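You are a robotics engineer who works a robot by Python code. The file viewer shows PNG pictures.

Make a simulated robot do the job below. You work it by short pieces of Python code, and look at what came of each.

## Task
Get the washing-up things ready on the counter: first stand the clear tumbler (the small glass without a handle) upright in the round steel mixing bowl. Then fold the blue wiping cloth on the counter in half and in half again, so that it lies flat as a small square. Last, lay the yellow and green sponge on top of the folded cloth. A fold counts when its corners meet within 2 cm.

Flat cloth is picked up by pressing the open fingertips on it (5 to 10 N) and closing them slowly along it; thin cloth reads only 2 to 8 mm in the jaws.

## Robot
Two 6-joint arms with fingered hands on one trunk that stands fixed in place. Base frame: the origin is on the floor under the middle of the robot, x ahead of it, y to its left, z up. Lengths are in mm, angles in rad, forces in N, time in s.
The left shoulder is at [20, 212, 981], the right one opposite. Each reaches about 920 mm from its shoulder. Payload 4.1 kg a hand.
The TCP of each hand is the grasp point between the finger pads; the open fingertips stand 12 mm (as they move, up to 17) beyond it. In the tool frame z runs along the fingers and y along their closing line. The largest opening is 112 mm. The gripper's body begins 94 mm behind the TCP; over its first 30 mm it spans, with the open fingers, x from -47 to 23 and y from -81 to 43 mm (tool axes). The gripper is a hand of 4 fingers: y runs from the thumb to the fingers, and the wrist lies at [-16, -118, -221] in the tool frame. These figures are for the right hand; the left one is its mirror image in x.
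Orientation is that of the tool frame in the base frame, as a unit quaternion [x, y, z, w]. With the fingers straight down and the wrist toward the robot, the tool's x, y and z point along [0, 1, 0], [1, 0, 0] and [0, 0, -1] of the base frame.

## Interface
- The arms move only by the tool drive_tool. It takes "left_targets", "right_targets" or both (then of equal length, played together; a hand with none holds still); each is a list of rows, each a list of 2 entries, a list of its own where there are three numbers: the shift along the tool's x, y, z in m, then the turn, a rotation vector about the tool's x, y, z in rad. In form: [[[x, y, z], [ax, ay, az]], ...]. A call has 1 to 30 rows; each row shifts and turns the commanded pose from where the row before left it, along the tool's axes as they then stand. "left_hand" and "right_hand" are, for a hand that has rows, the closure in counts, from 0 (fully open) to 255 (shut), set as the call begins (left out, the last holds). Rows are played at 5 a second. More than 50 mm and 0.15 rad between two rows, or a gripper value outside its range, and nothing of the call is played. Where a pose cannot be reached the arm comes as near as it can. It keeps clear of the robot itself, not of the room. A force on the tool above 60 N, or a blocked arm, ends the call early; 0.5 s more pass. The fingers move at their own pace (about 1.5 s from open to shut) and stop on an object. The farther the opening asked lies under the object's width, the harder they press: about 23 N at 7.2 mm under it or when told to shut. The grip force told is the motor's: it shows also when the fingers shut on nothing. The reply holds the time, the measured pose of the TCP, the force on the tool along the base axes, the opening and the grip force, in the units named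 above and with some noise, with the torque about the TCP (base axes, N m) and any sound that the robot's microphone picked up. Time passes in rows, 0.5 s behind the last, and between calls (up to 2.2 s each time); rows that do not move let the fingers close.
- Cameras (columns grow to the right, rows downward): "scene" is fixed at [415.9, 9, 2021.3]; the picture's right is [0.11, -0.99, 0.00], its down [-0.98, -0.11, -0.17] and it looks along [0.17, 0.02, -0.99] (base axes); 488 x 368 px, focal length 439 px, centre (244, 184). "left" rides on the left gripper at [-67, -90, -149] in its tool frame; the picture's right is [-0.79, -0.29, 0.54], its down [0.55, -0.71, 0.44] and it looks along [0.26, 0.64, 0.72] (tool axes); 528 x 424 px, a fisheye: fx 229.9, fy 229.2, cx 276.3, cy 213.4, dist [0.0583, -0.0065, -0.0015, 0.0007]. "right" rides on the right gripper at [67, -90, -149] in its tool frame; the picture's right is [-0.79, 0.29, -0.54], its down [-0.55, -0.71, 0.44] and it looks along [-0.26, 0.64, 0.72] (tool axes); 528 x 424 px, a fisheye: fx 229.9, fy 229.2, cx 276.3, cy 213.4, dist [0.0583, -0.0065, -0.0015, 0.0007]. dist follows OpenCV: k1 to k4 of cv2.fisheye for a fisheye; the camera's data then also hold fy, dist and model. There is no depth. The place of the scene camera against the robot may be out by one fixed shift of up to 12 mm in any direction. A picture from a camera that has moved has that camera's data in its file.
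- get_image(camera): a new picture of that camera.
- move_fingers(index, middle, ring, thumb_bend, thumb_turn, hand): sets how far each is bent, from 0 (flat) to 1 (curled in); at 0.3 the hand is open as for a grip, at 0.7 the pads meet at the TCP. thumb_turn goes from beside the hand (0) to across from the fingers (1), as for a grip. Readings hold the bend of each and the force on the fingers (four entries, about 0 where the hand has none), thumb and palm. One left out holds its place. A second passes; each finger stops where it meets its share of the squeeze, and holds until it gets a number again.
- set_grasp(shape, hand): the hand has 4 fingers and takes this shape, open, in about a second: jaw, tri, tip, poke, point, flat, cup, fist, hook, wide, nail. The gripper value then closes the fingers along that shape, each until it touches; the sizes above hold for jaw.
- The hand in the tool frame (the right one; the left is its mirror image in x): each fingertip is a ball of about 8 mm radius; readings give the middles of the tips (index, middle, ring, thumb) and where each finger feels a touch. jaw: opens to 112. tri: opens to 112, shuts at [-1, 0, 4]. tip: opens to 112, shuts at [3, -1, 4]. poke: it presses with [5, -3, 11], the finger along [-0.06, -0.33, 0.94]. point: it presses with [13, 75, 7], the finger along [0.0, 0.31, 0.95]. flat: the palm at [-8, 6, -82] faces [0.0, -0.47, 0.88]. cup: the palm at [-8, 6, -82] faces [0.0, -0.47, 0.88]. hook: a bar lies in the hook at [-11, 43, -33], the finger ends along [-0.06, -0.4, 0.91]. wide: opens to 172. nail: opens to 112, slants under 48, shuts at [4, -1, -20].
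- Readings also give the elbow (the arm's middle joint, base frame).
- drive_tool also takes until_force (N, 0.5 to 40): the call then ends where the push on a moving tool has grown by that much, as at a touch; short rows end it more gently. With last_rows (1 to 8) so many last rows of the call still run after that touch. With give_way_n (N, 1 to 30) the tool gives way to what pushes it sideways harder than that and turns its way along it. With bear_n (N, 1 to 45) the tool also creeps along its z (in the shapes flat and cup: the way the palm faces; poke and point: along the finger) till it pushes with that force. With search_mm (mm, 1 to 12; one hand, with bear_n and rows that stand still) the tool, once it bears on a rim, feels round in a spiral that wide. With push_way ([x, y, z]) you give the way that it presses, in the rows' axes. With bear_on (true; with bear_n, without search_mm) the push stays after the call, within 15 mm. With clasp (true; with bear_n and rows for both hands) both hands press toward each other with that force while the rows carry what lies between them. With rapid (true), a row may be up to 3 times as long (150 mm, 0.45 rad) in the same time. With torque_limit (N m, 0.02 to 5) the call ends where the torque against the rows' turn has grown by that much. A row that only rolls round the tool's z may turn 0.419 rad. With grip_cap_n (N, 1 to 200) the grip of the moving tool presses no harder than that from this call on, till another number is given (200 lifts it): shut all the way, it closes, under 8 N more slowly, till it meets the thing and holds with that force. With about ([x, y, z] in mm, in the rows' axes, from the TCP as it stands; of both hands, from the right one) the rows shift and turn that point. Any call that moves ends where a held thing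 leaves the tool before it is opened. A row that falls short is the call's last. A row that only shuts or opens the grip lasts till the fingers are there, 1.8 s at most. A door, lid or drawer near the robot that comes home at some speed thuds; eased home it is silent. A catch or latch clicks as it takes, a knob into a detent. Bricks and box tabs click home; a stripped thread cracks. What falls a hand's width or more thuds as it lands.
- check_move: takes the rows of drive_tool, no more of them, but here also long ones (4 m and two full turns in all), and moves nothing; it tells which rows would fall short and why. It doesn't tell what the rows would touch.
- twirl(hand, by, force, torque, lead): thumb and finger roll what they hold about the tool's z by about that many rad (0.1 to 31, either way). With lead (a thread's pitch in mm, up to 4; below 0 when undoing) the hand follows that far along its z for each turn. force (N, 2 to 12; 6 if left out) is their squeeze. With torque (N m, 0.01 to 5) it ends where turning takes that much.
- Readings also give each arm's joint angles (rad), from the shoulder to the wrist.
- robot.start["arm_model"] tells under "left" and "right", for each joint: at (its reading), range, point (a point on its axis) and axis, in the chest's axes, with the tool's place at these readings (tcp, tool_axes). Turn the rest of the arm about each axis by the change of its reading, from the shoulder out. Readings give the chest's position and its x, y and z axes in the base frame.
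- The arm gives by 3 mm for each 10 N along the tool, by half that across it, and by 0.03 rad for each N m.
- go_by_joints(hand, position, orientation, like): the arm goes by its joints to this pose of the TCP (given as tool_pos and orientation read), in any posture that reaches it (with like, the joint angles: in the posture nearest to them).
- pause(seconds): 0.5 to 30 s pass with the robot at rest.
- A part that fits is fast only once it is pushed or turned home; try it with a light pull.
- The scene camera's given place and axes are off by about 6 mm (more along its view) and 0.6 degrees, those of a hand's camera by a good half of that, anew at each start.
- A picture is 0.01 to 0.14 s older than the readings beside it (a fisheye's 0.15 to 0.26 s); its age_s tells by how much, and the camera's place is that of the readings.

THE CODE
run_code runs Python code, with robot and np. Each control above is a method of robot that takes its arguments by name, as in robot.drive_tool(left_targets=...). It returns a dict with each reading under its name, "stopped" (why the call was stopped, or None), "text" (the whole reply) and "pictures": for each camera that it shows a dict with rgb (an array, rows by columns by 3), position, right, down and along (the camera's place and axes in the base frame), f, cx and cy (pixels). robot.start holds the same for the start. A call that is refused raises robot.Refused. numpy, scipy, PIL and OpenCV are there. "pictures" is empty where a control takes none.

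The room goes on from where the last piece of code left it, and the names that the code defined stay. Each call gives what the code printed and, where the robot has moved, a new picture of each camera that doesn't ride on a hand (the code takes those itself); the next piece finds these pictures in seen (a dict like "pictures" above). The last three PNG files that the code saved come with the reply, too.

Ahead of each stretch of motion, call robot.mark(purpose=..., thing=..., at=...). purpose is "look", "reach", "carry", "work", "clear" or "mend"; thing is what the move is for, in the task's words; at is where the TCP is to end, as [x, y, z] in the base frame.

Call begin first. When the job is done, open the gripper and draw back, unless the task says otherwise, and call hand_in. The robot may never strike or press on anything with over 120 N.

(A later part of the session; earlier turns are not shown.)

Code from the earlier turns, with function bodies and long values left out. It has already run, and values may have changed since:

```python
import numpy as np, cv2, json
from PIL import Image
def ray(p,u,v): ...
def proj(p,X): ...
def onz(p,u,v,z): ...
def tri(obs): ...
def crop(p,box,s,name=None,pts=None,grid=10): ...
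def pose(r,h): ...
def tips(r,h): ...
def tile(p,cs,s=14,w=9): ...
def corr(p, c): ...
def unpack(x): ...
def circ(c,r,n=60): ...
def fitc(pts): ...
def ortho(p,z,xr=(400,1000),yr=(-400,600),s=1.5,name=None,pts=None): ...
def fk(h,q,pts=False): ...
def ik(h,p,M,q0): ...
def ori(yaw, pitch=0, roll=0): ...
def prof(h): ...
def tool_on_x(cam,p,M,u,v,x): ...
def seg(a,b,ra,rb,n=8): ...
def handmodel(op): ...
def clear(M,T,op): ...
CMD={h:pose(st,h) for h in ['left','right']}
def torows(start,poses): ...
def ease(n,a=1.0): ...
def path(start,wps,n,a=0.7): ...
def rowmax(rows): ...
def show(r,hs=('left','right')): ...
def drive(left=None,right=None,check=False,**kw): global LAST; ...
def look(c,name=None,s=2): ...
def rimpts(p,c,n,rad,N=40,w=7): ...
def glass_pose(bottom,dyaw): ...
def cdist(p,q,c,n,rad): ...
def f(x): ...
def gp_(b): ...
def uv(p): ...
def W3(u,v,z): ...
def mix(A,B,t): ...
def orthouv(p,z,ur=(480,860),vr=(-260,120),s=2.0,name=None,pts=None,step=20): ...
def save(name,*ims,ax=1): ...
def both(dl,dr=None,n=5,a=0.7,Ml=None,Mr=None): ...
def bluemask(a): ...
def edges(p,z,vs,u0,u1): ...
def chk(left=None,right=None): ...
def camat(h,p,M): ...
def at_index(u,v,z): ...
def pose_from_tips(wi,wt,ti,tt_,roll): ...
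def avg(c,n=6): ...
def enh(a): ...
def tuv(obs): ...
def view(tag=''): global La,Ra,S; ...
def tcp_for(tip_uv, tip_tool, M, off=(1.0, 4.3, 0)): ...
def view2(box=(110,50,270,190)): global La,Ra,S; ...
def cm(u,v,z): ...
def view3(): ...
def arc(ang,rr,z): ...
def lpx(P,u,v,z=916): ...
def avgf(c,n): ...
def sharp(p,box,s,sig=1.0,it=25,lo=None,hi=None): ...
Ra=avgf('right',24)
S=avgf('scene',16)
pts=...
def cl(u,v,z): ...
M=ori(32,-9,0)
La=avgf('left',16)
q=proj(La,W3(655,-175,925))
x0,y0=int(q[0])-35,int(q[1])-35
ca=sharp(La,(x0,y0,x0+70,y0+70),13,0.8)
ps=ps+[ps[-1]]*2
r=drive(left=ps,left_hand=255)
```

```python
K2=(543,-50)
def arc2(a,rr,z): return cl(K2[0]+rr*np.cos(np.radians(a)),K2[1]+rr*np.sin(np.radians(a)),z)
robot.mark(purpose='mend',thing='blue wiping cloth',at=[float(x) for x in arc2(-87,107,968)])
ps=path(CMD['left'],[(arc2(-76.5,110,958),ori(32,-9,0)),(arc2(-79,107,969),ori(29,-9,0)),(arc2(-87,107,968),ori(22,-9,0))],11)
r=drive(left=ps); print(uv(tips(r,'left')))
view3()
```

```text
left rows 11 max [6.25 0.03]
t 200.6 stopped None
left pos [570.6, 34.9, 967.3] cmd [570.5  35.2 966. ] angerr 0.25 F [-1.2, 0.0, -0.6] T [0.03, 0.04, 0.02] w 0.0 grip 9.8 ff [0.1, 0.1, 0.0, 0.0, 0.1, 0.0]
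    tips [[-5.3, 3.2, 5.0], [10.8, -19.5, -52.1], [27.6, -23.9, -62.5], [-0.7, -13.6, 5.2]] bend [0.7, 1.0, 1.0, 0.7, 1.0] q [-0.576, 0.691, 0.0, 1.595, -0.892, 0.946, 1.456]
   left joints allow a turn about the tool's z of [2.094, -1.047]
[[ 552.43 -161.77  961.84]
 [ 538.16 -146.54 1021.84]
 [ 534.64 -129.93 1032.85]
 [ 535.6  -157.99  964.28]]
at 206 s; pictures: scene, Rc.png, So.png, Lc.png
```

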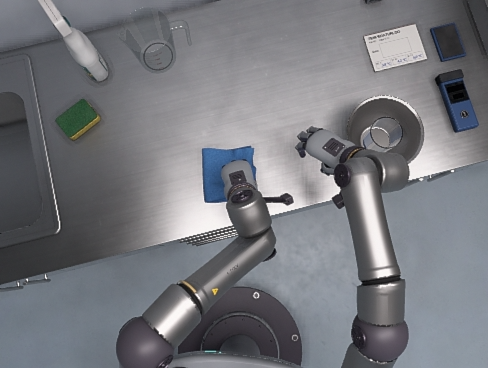

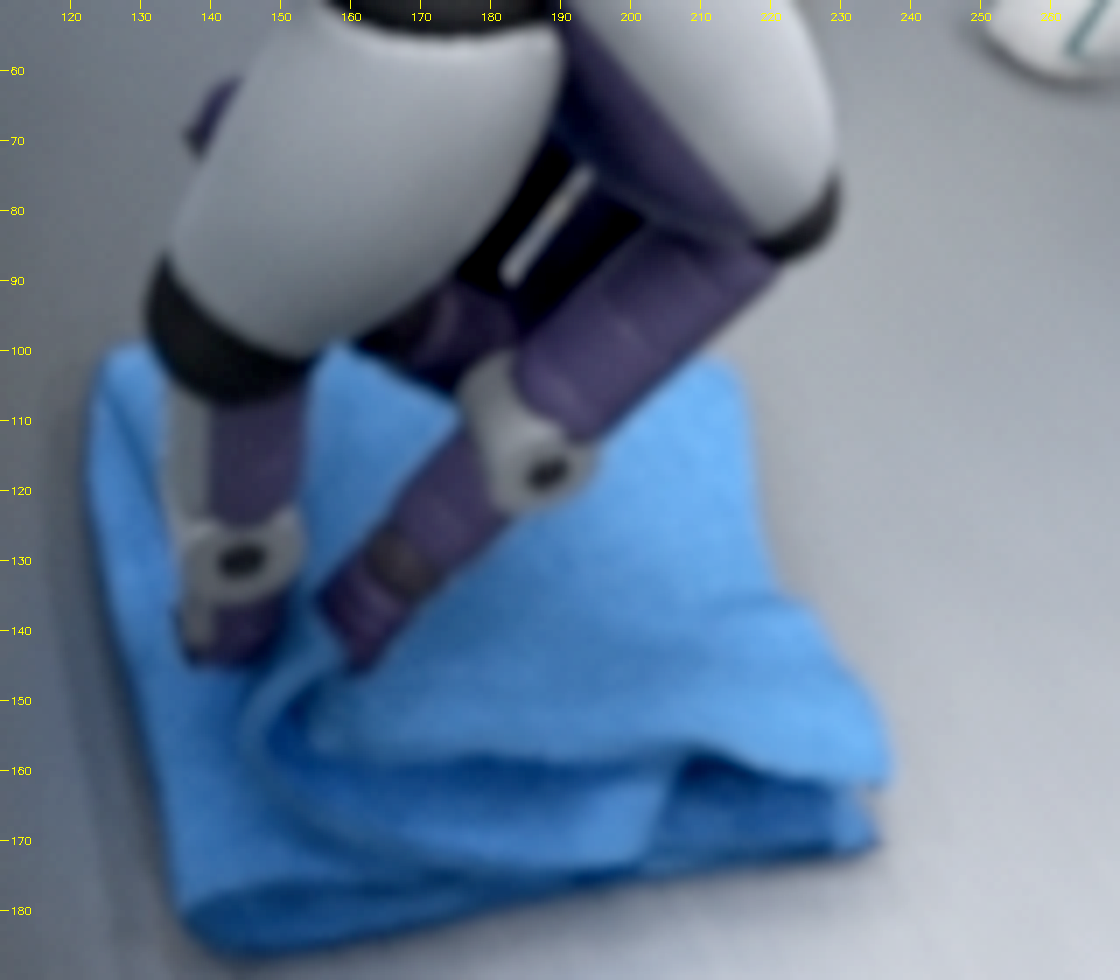

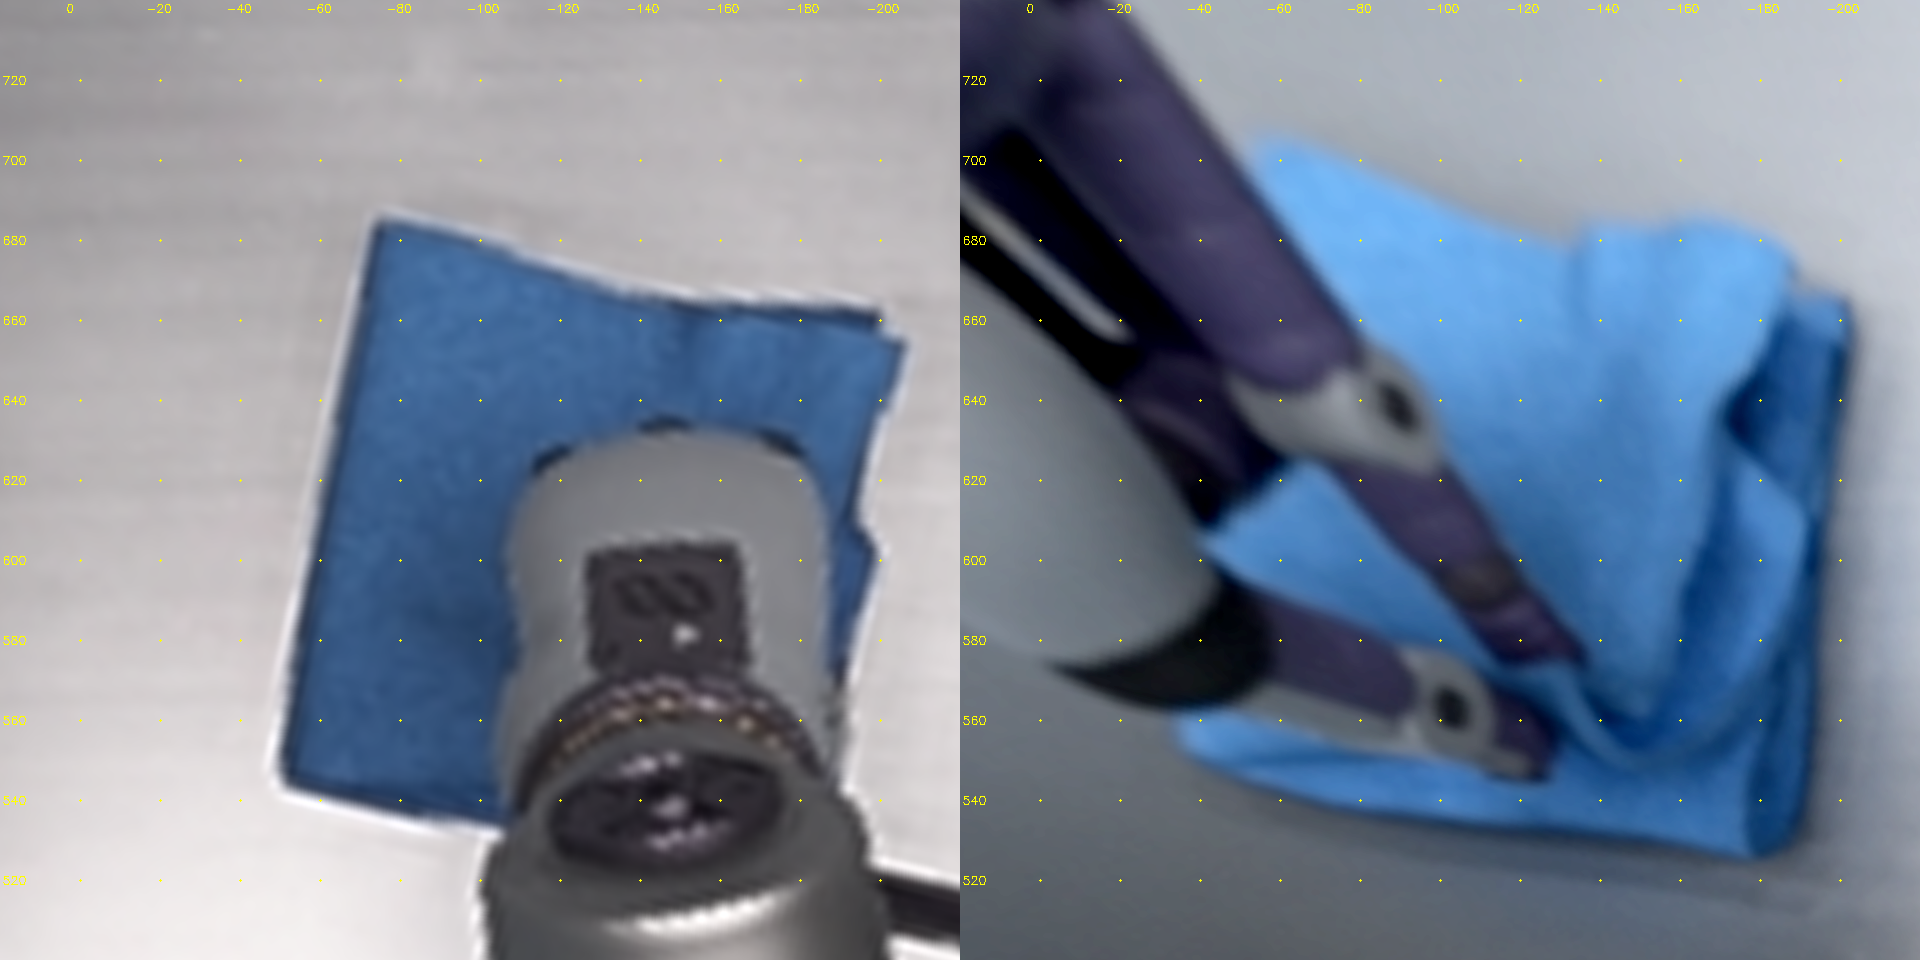

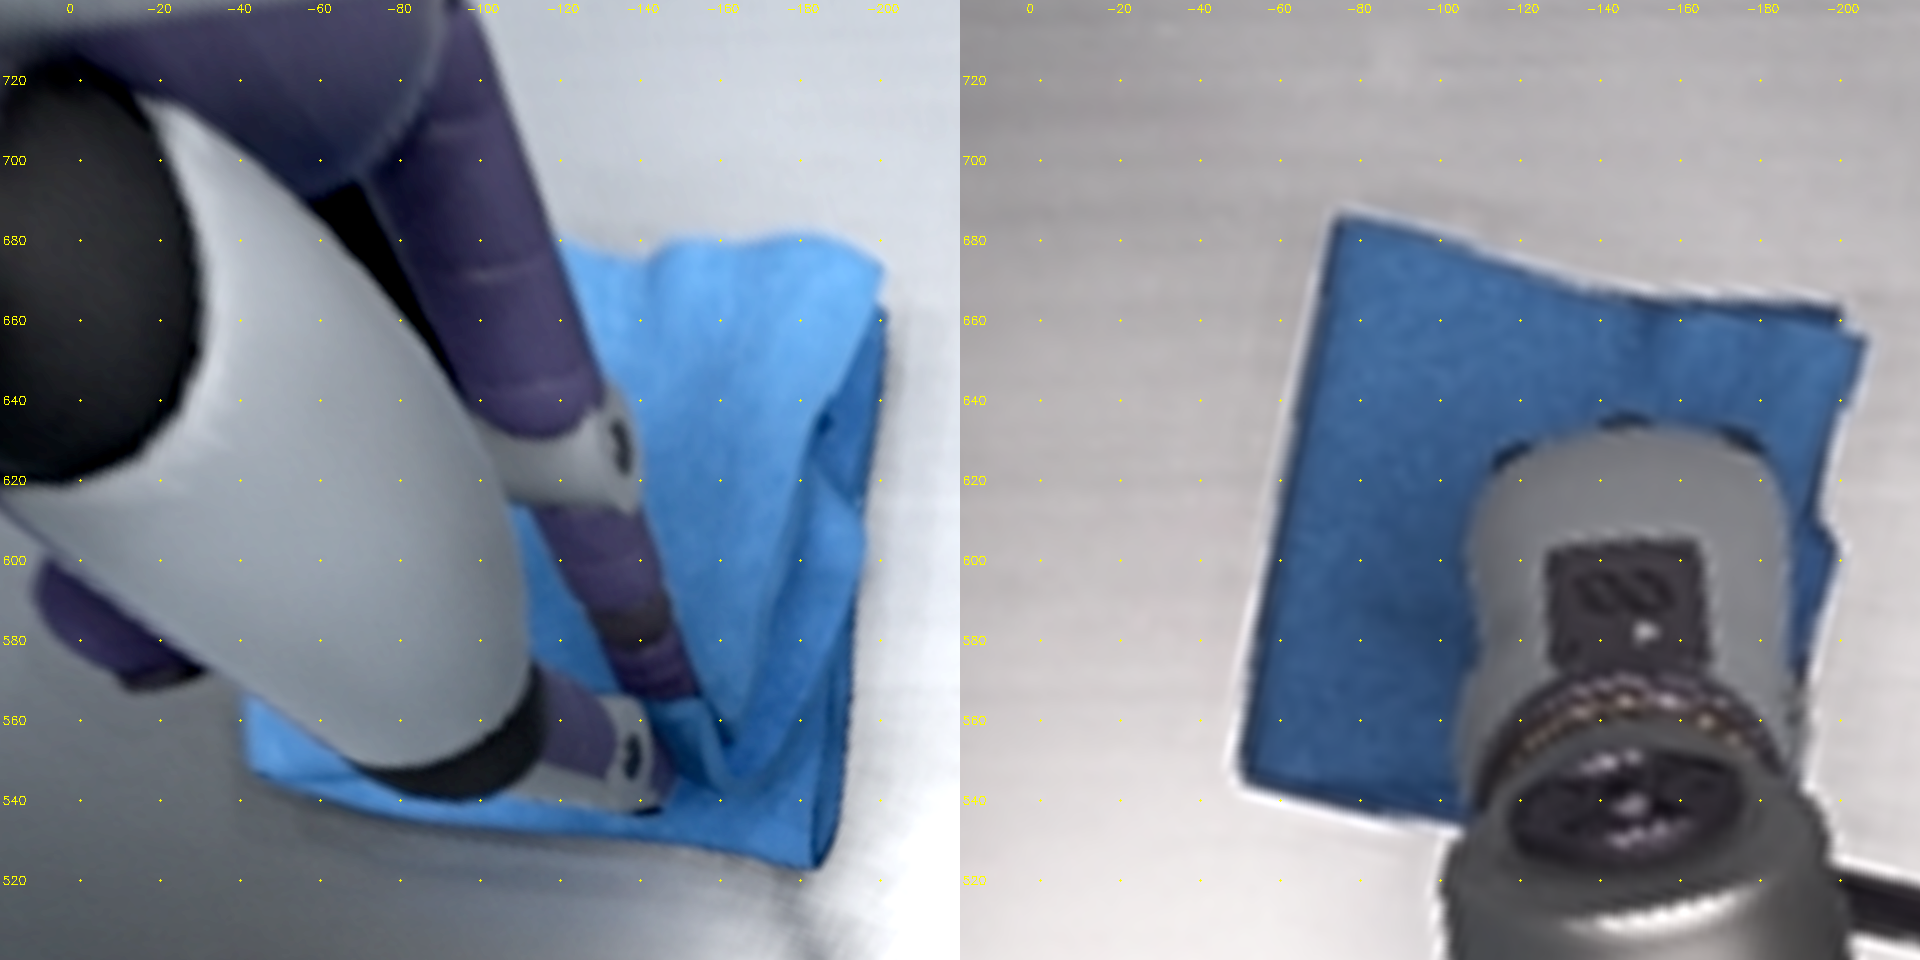

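```python
Ra=avgf('right',20); La=avgf('left',20)
q=proj(La,W3(625,-185,925)); x0,y0=int(q[0])-40,int(q[1])-40
save('Rc.png',sharp(Ra,(170,115,250,195),12,1.0,hi=150),sharp(La,(x0,y0,x0+80,y0+80),12,0.8,hi=150))
print(uv(La['position']),uv(Ra['position']))
Image.fromarray(enh(Ra['rgb'])).resize((1056,848),Image.LANCZOS).save('So.png')
```

```text
[ 489.67 -228.6  1127.15] [ 458.61 -323.66 1157.37]
at 213 s; pictures: Rc.png, So.png
```

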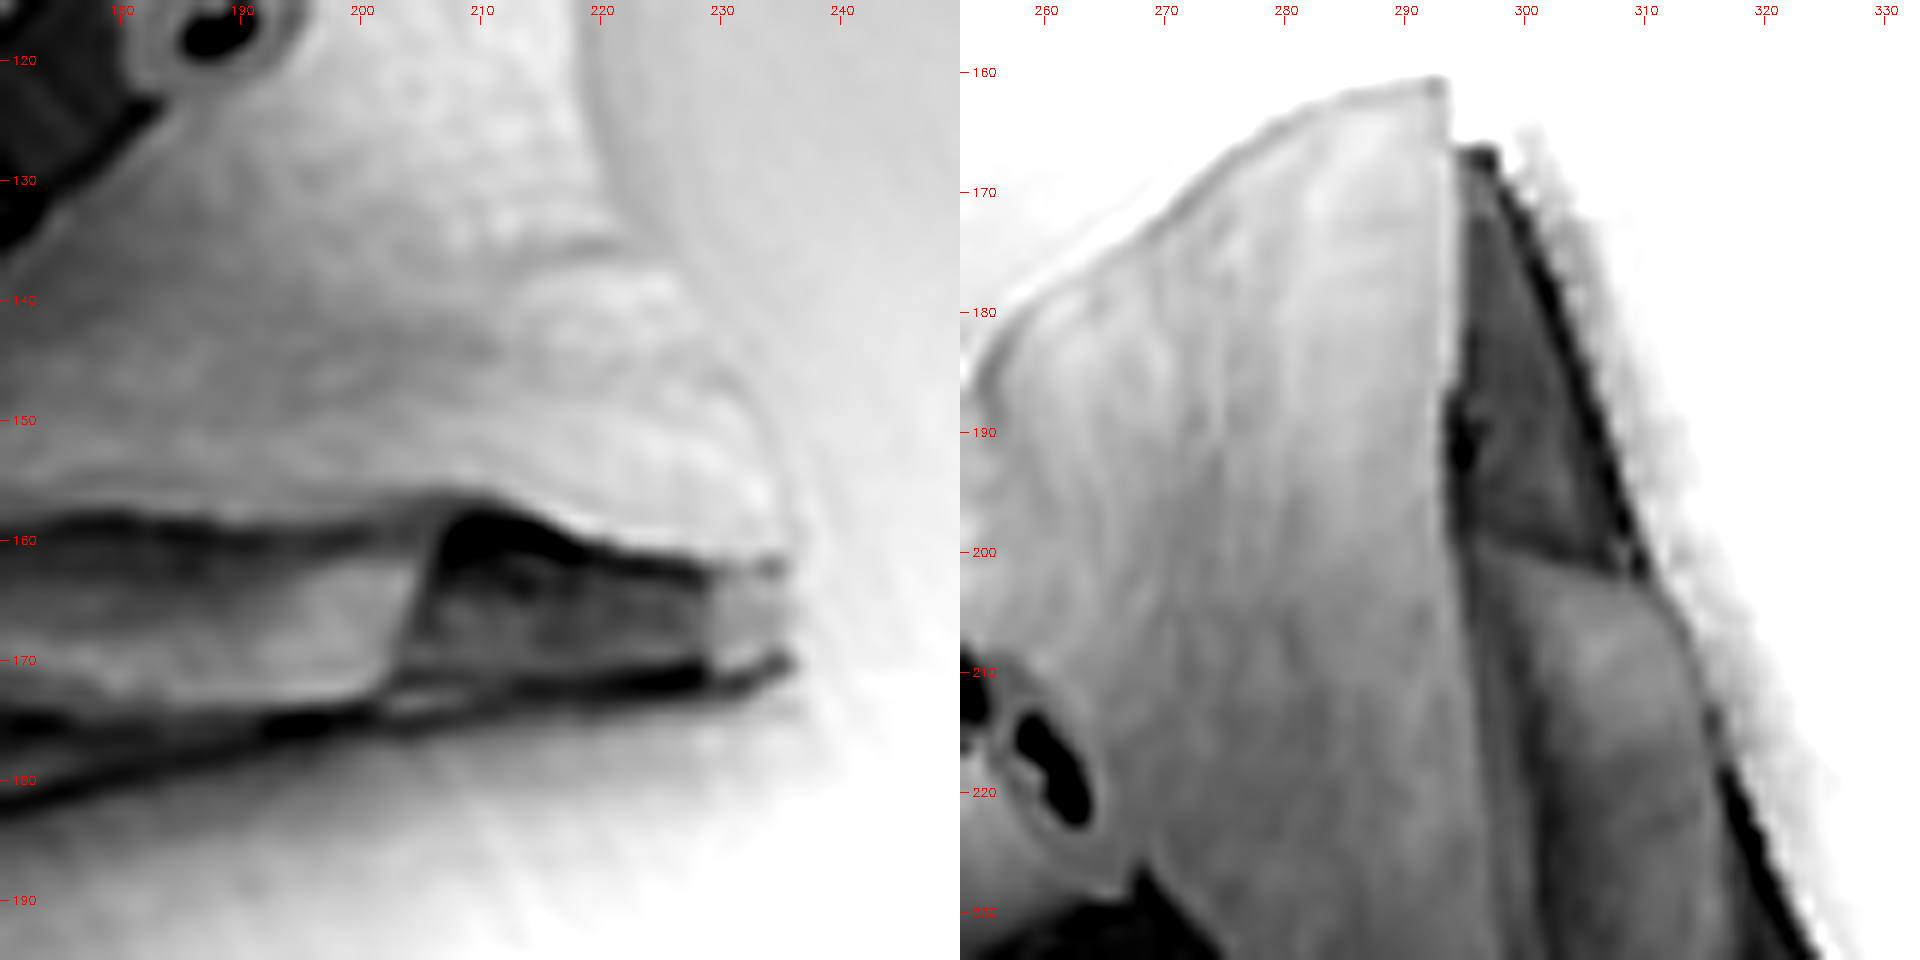

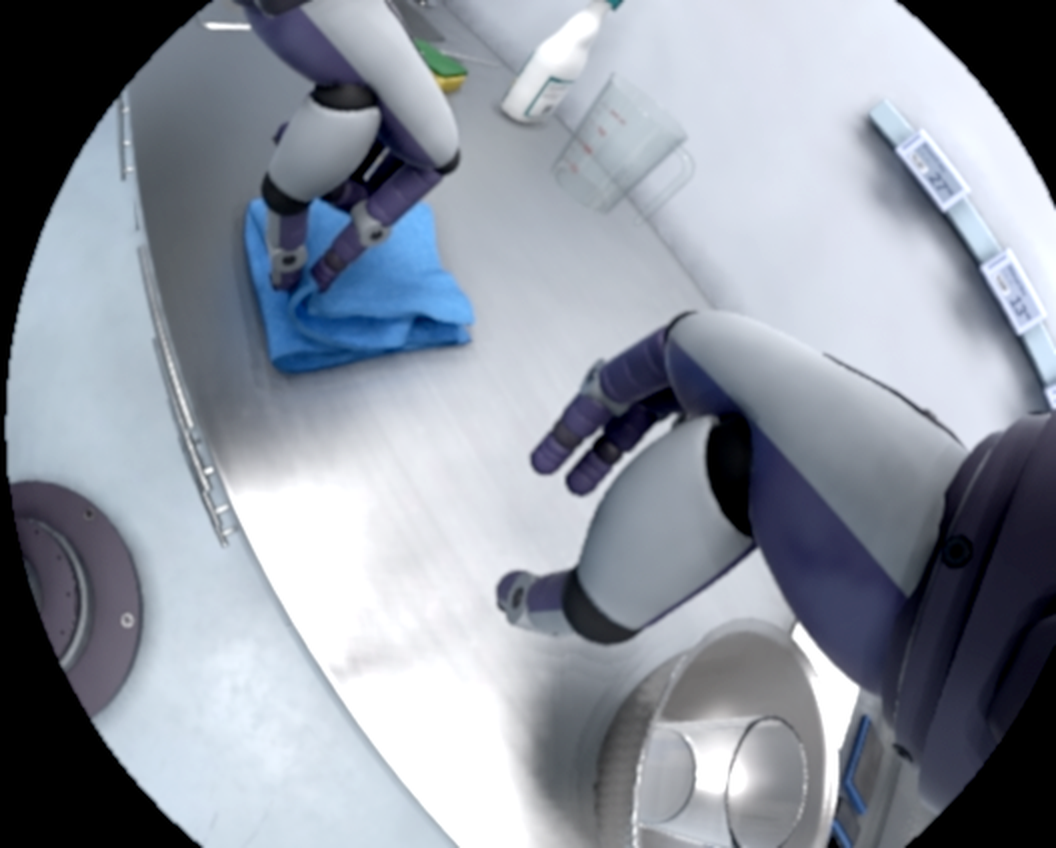

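```python
robot.mark(purpose='mend',thing='blue wiping cloth',at=[float(x) for x in CMD['right'][0]])
r=robot.move_fingers(index=0.0,middle=1.0,ring=1.0,thumb_bend=0.0,thumb_turn=0.0,hand='right')
r=robot.pause(seconds=0.8)
show(r)
print(uv(tips(r,'right')))
Rr=look('right'); Ll=look('left')
save('Rc.png',*[np.array(Image.fromarray(enh(p['rgb'])).resize((950,763),Image.LANCZOS)) for p in (Rr,Ll)])
```

```text
t 215.2 stopped None
left pos [570.7, 35.0, 967.2] cmd [570.5  35.2 966. ] angerr 0.25 F [0.2, -0.1, -0.5] T [-0.03, 0.0, 0.02] w 0.0 grip 10.2 ff [0.0, 0.0, 0.1, 0.0, 0.1, 0.1]
    tips [[-5.3, 3.2, 5.0], [10.8, -19.5, -52.1], [27.6, -23.9, -62.5], [-0.7, -13.6, 5.2]] bend [0.7, 1.0, 1.0, 0.7, 1.0] q [-0.576, 0.691, 0.0, 1.593, -0.89, 0.946, 1.456]
right pos [648.9, -126.8, 1006.8] cmd [ 648.9 -126.6 1010. ] angerr 0.6 F [-0.3, -0.5, 0.3] T [0.01, 0.03, -0.02] w 136.0 grip 0.1 ff [0.0, 0.0, 0.0, 0.0, 0.0, 0.0]
    tips [[12.2, 66.0, 0.9], [-10.0, -1.2, -10.5], [-29.5, -1.2, -10.3], [19.9, -85.1, -6.6]] bend [0.3, 0.77, 0.76, 0.1, 0.87] q [-0.232, 0.768, 0.0, 0.932, 0.082, 1.019, -0.749]
   left_mean force [-0.14, -0.04, 0.23]
   right_mean force [0.15, 0.06, 0.19]
[[ 620.08 -290.52 1006.03]
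 [ 574.08 -344.33 1017.29]
 [ 584.18 -361.01 1017.08]
 [ 486.83 -362.2  1013.25]]
at 215 s; pictures: scene, Rc.png
```

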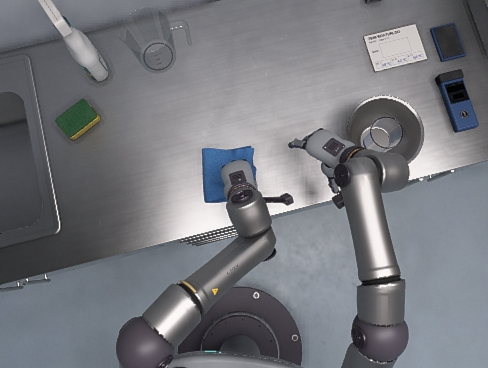

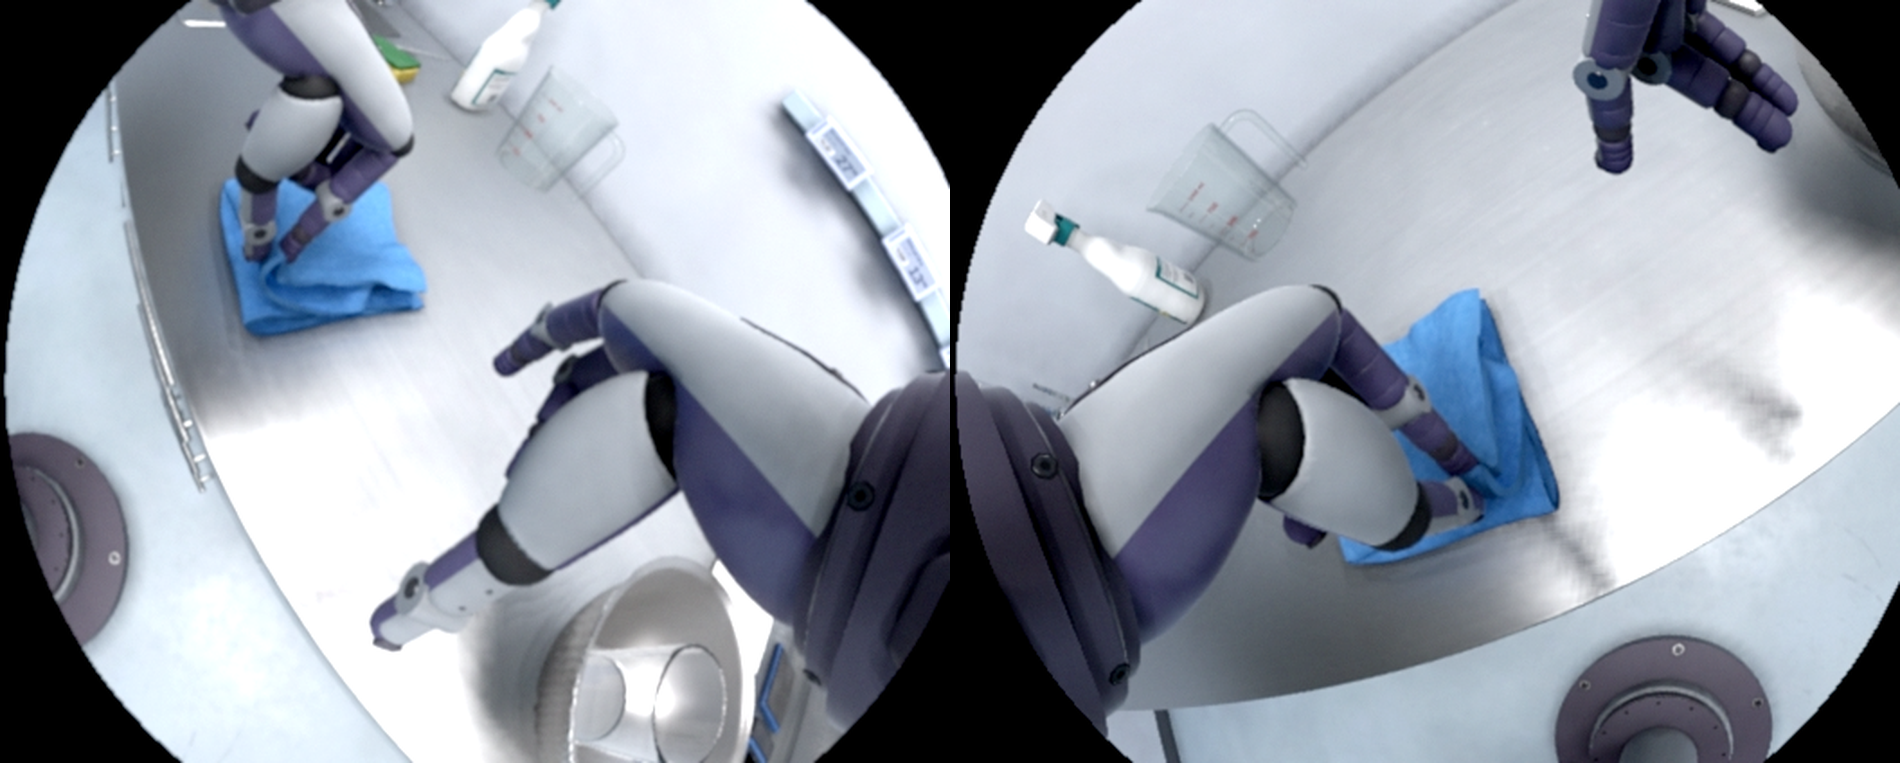

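```python
g=robot.get_image(camera='right'); print([k for k in g]); print(g['text'][:600])
Rr=look('right'); Ll=look('left')
save('Rc.png',*[np.array(Image.fromarray(enh(p['rgb'])).resize((950,763),Image.LANCZOS)) for p in (Rr,Ll)])
c=robot.check_move(right_targets=[[[0,0,0],[0,0,0]]]); print(c['text'])
```

```text
['stopped', 'text', 'taken', 'pictures']
taken
every row is in reach
right fingertips at the last pose, as now bent (base frame): [[681.0, -67.0, 1006.0], [657.0, -134.0, 1017.0], [670.0, -145.0, 1018.0], [579.0, -179.0, 1014.0]]
at 215 s; pictures: scene, Rc.png
```

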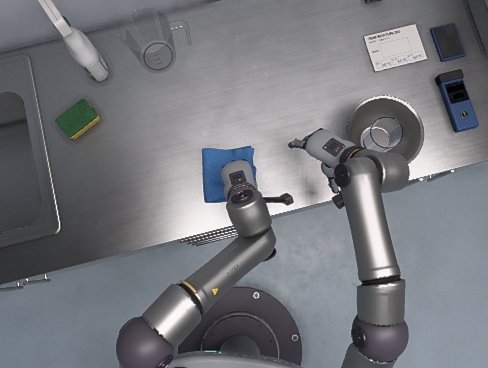

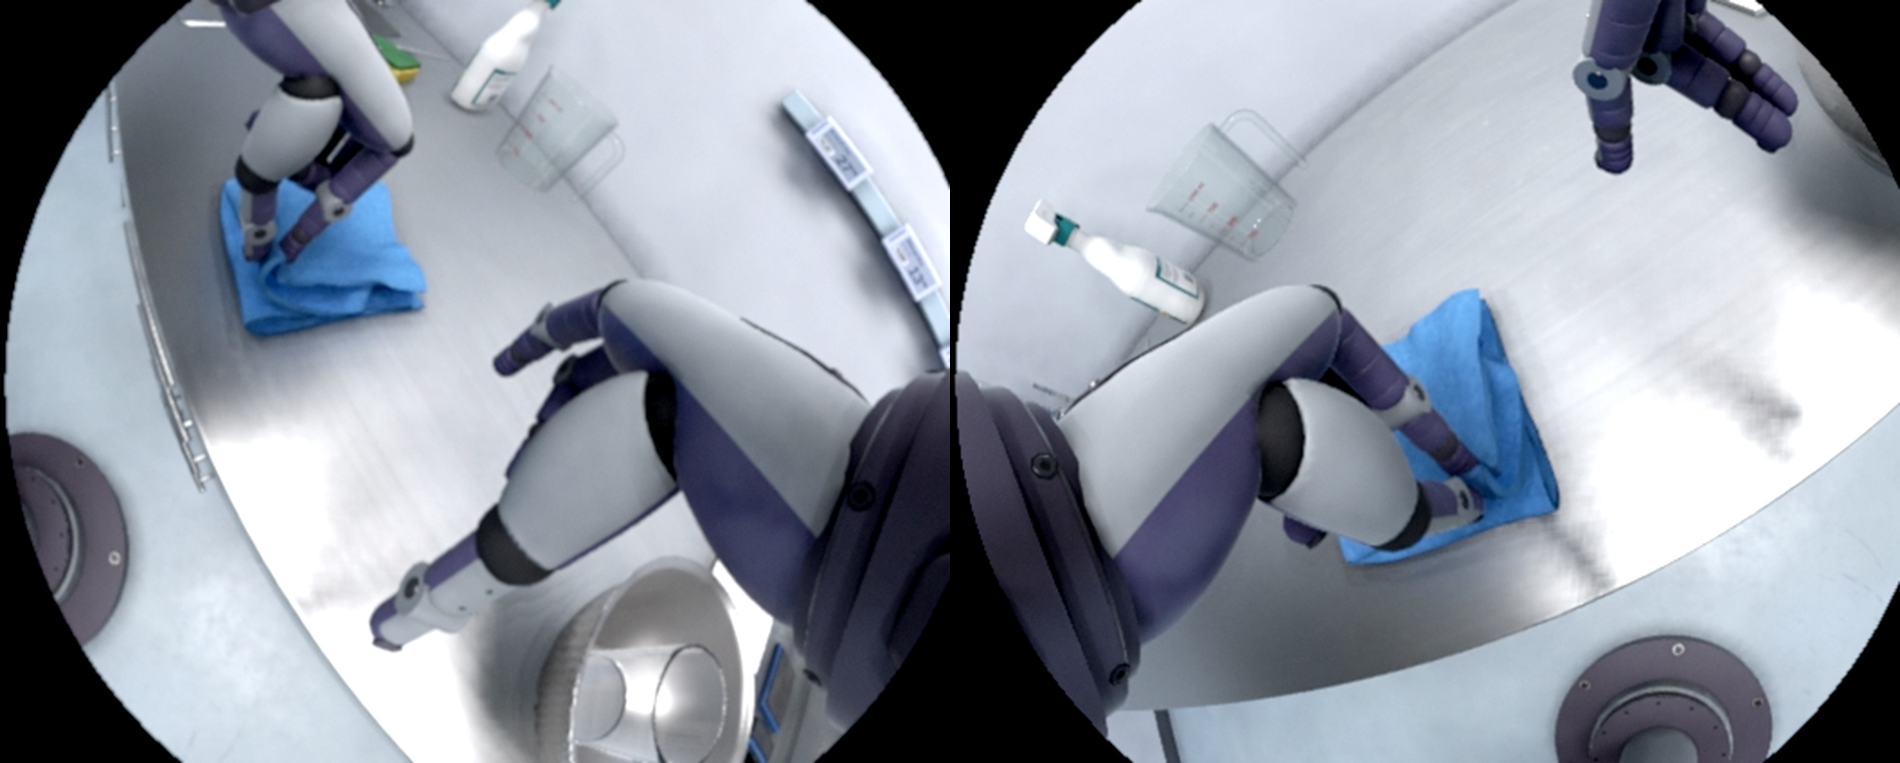

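```python
CMD['right']=(CMD['right'][0],CMD['right'][1])
MR=ori(72,0,0)
tipT=np.array([13,118,-25.])
pR=W3(565,-225,985)-MR@tipT
print(uv(pR))
robot.mark(purpose='mend',thing='blue wiping cloth',at=[float(x) for x in pR])
pl=path(CMD['left'],[(cl(548,-146,986),ori(22,-7,4)),(cl(547,-134,1001),ori(22,-5,8))],14)
pr=path(CMD['right'],[(pR,MR)],14)
r=drive(left=pl,right=pr,check=True)
# reach of the sweep itself
for t in [(585,-160,932),(660,-170,932),(690,-215,932)]:
    ps=path(CMD['right'],[(pR,MR),(W3(*t)-MR@tipT,MR)],12); print(t,robot.check_move(right_targets=torows(CMD['right'],ps))['text'][:200])
```

```text
[ 503.66 -326.64  960.  ]
left rows 14 max [3.99 0.02]
right rows 14 max [8.29 0.04]
every row is in reach
left fingertips at the last pose, as now bent (base frame): [[566.0, 50.0, 995.0], [540.0, 67.0, 1051.0], [530.0, 82.0, 1060.0], [548.0, 49.0, 996.0]]
right fingertips at the last pose, as now bent (base frame): [[592.0, -74.0, 955.0], [594.0, -145.0, 966.0], [611.0, -150.0, 967.0], [539.0, -216.0, 963.0]]
(585, -160, 932) every row is in reach
right fingertips at the last pose, as now bent (base frame): [[589.0, -6.0, 903.0], [590.0, -77.0, 914.0], [608.0, -82.0, 915.0], [536.0, -148.0, 911.0]]
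(660, -170, 932) every row is in reach
right fingertips at the last pose, as now bent (base frame): [[662.0, 10.0, 903.0], [664.0, -61.0, 914.0], [681.0, -66.0, 915.0], [609.0, -132.0, 911.0]]
(690, -215, 932) right hand would fall short: row 12 (row 12: the arm is stretched; short by 17.0 mm and 0.0 rad; no clear posture reaches the last pose from here; it does with the tool turned by [0.122, -0.227, 0.0]
at 215 s; pictures: scene
```

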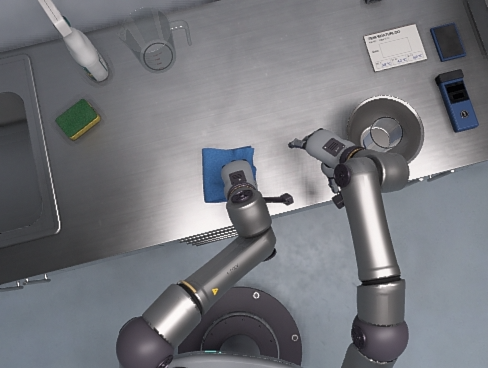

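```python
r=drive(left=pl,right=pr)
print(uv(tips(r,'right')))
def both(name='Rc.png'):
    global Ra,La
    Ra=avgf('right',4); La=avgf('left',4)
    out=[]
    for p in (Ra,La):
        q=proj(p,W3(600,-160,940)); x0=int(np.clip(q[0]-105,0,528-210)); y0=int(np.clip(q[1]-105,0,424-210))
        out.append(enh(crop(p,(x0,y0,x0+210,y0+210),4)))
    save(name,*out)
both()
S=avg('scene',4); save('So.png',orthouv(S,920,(480,720),(-260,-20),4),enh(orthouv(La,916,(480,720),(-260,-20),4)))
```

```text
left rows 14 max [3.99 0.02]
right rows 14 max [8.29 0.04]
t 218.5 stopped None
left pos [561.2, 56.5, 998.0] cmd [561.4  56.3 999. ] angerr 0.55 F [-0.4, 0.0, -0.5] T [0.02, -0.04, 0.01] w 0.0 grip 9.8 ff [0.1, 0.0, 0.1, 0.1, 0.1, 0.1]
    tips [[-5.3, 3.2, 5.0], [10.8, -19.5, -52.1], [27.6, -23.9, -62.5], [-0.4, -13.1, 4.7]] bend [0.7, 1.0, 1.0, 0.7, 1.0] q [-0.548, 0.531, 0.0, 1.782, -0.995, 0.798, 1.59]
right pos [583.9, -139.7, 956.7] cmd [ 583.6 -140.8  960. ] angerr 0.57 F [0.7, 0.3, -0.6] T [-0.03, 0.03, -0.03] w 175.2 grip 0.1 ff [0.0, 0.1, 0.1, 0.0, 0.0, 0.0]
    tips [[16.6, 104.4, -24.5], [-11.1, -24.0, -50.2], [-26.8, -29.1, -52.8], [54.9, -82.6, -17.2]] bend [0.02, 1.0, 0.98, 0.09, 0.65] q [-0.157, 0.693, 0.0, 1.169, 0.267, 1.065, -1.246]
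   left joints allow a turn about the tool's z of [0.524, -1.396]
   right joints allow a turn about the tool's z of [0.698, -0.698]
[[ 553.68 -232.17  980.99]
 [ 498.68 -351.39 1006.98]
 [ 508.17 -364.89 1009.65]
 [ 410.81 -358.76  973.78]]
at 218 s; pictures: scene, Rc.png, So.png
```

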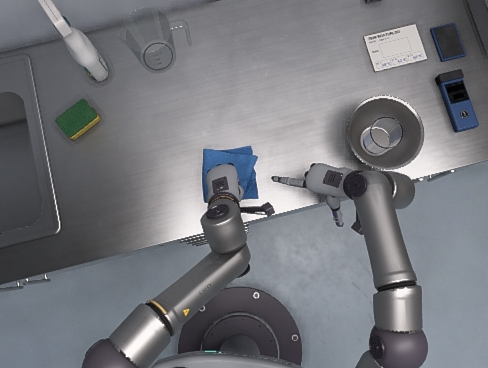

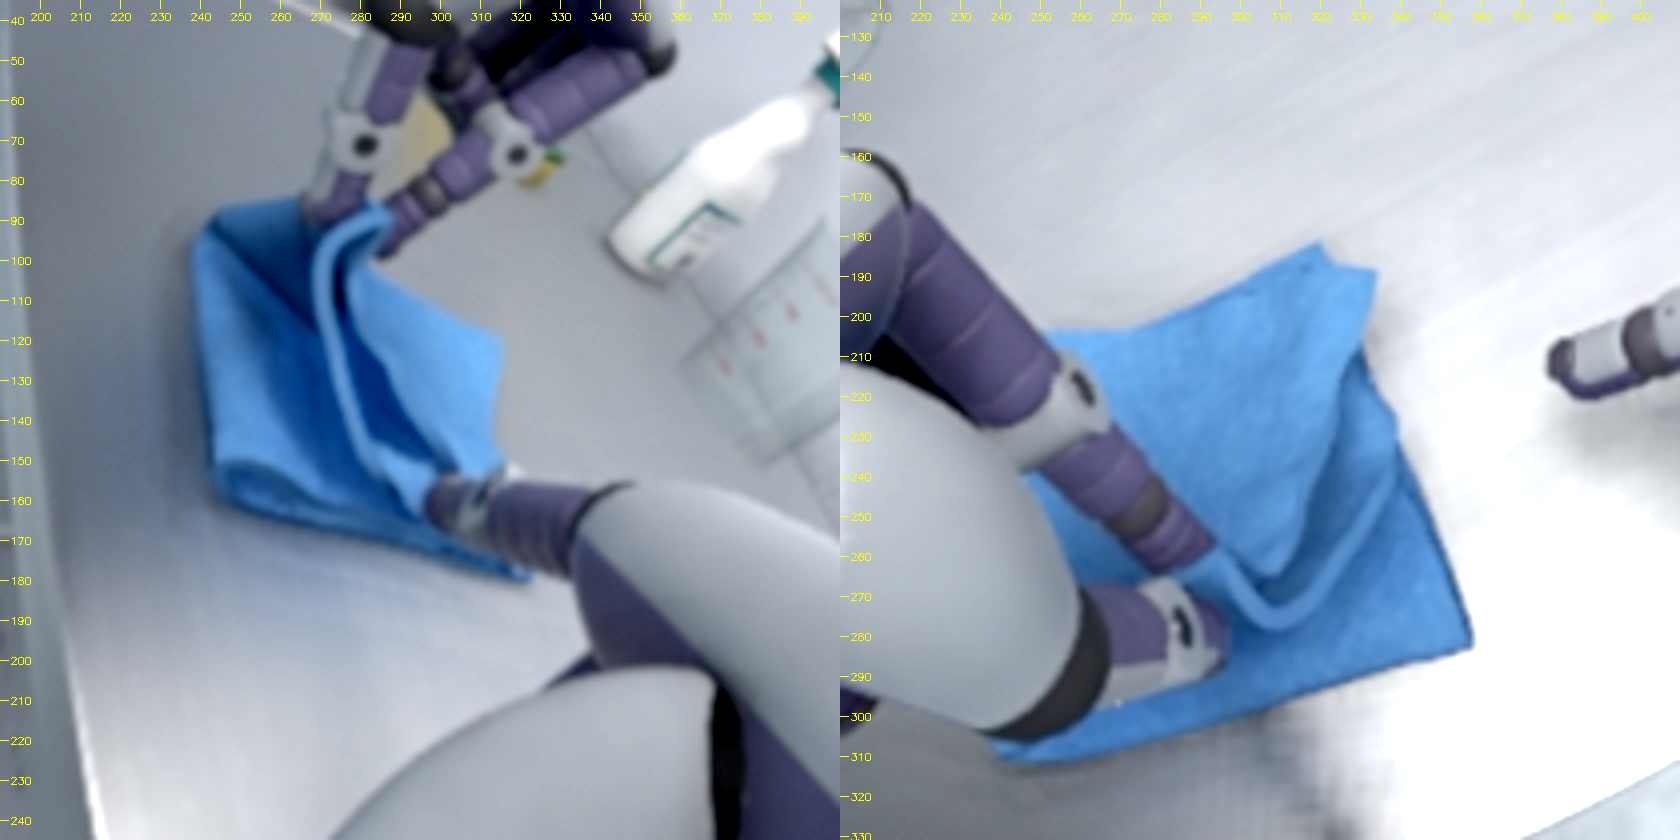

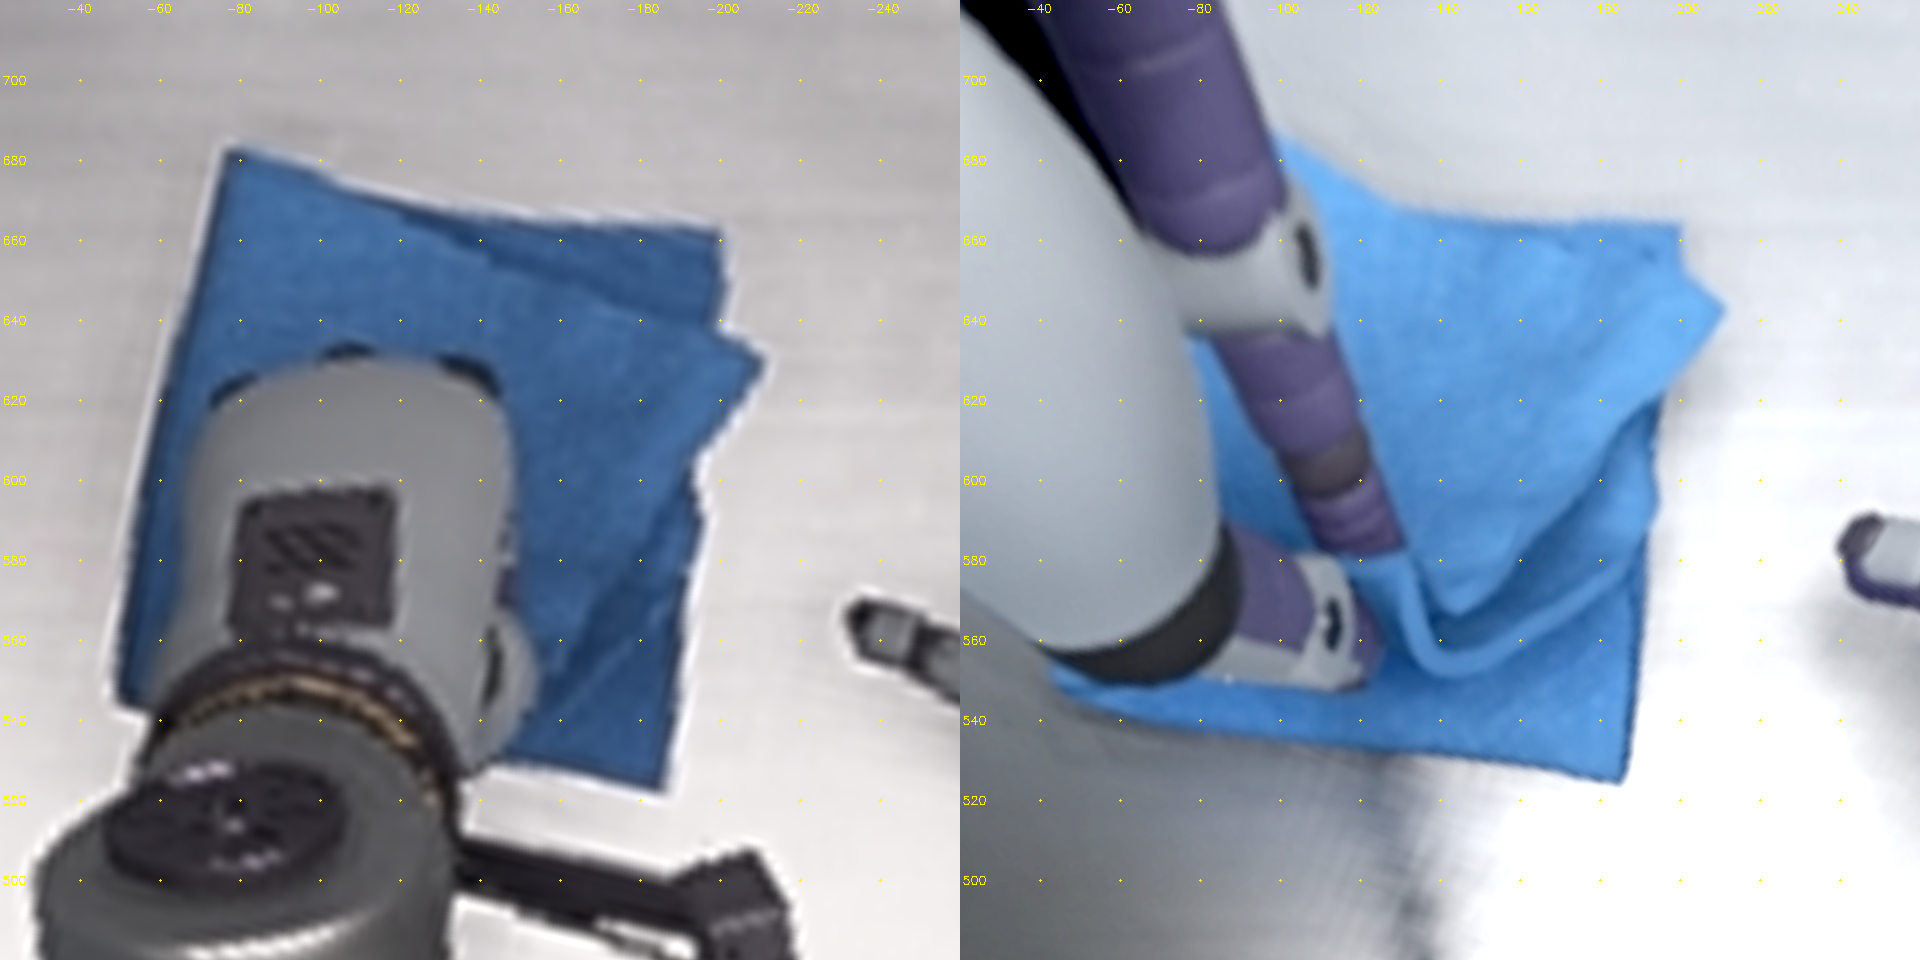

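```python
Ra=avgf('right',16); La=avgf('left',16)
print(uv(Ra['position']),uv(La['position']))
save('Rc.png',sharp(Ra,(240,100,330,190),10,1.0,hi=170),enh(crop(Ra,(240,100,330,190),10)))
save('Lc.png',sharp(La,(275,175,365,265),10,0.8,hi=170),enh(crop(La,(275,175,365,265),10)))
```

```text
[ 395.9  -357.07 1107.27] [ 478.   -185.34 1162.32]
at 218 s; pictures: Rc.png, Lc.png
```

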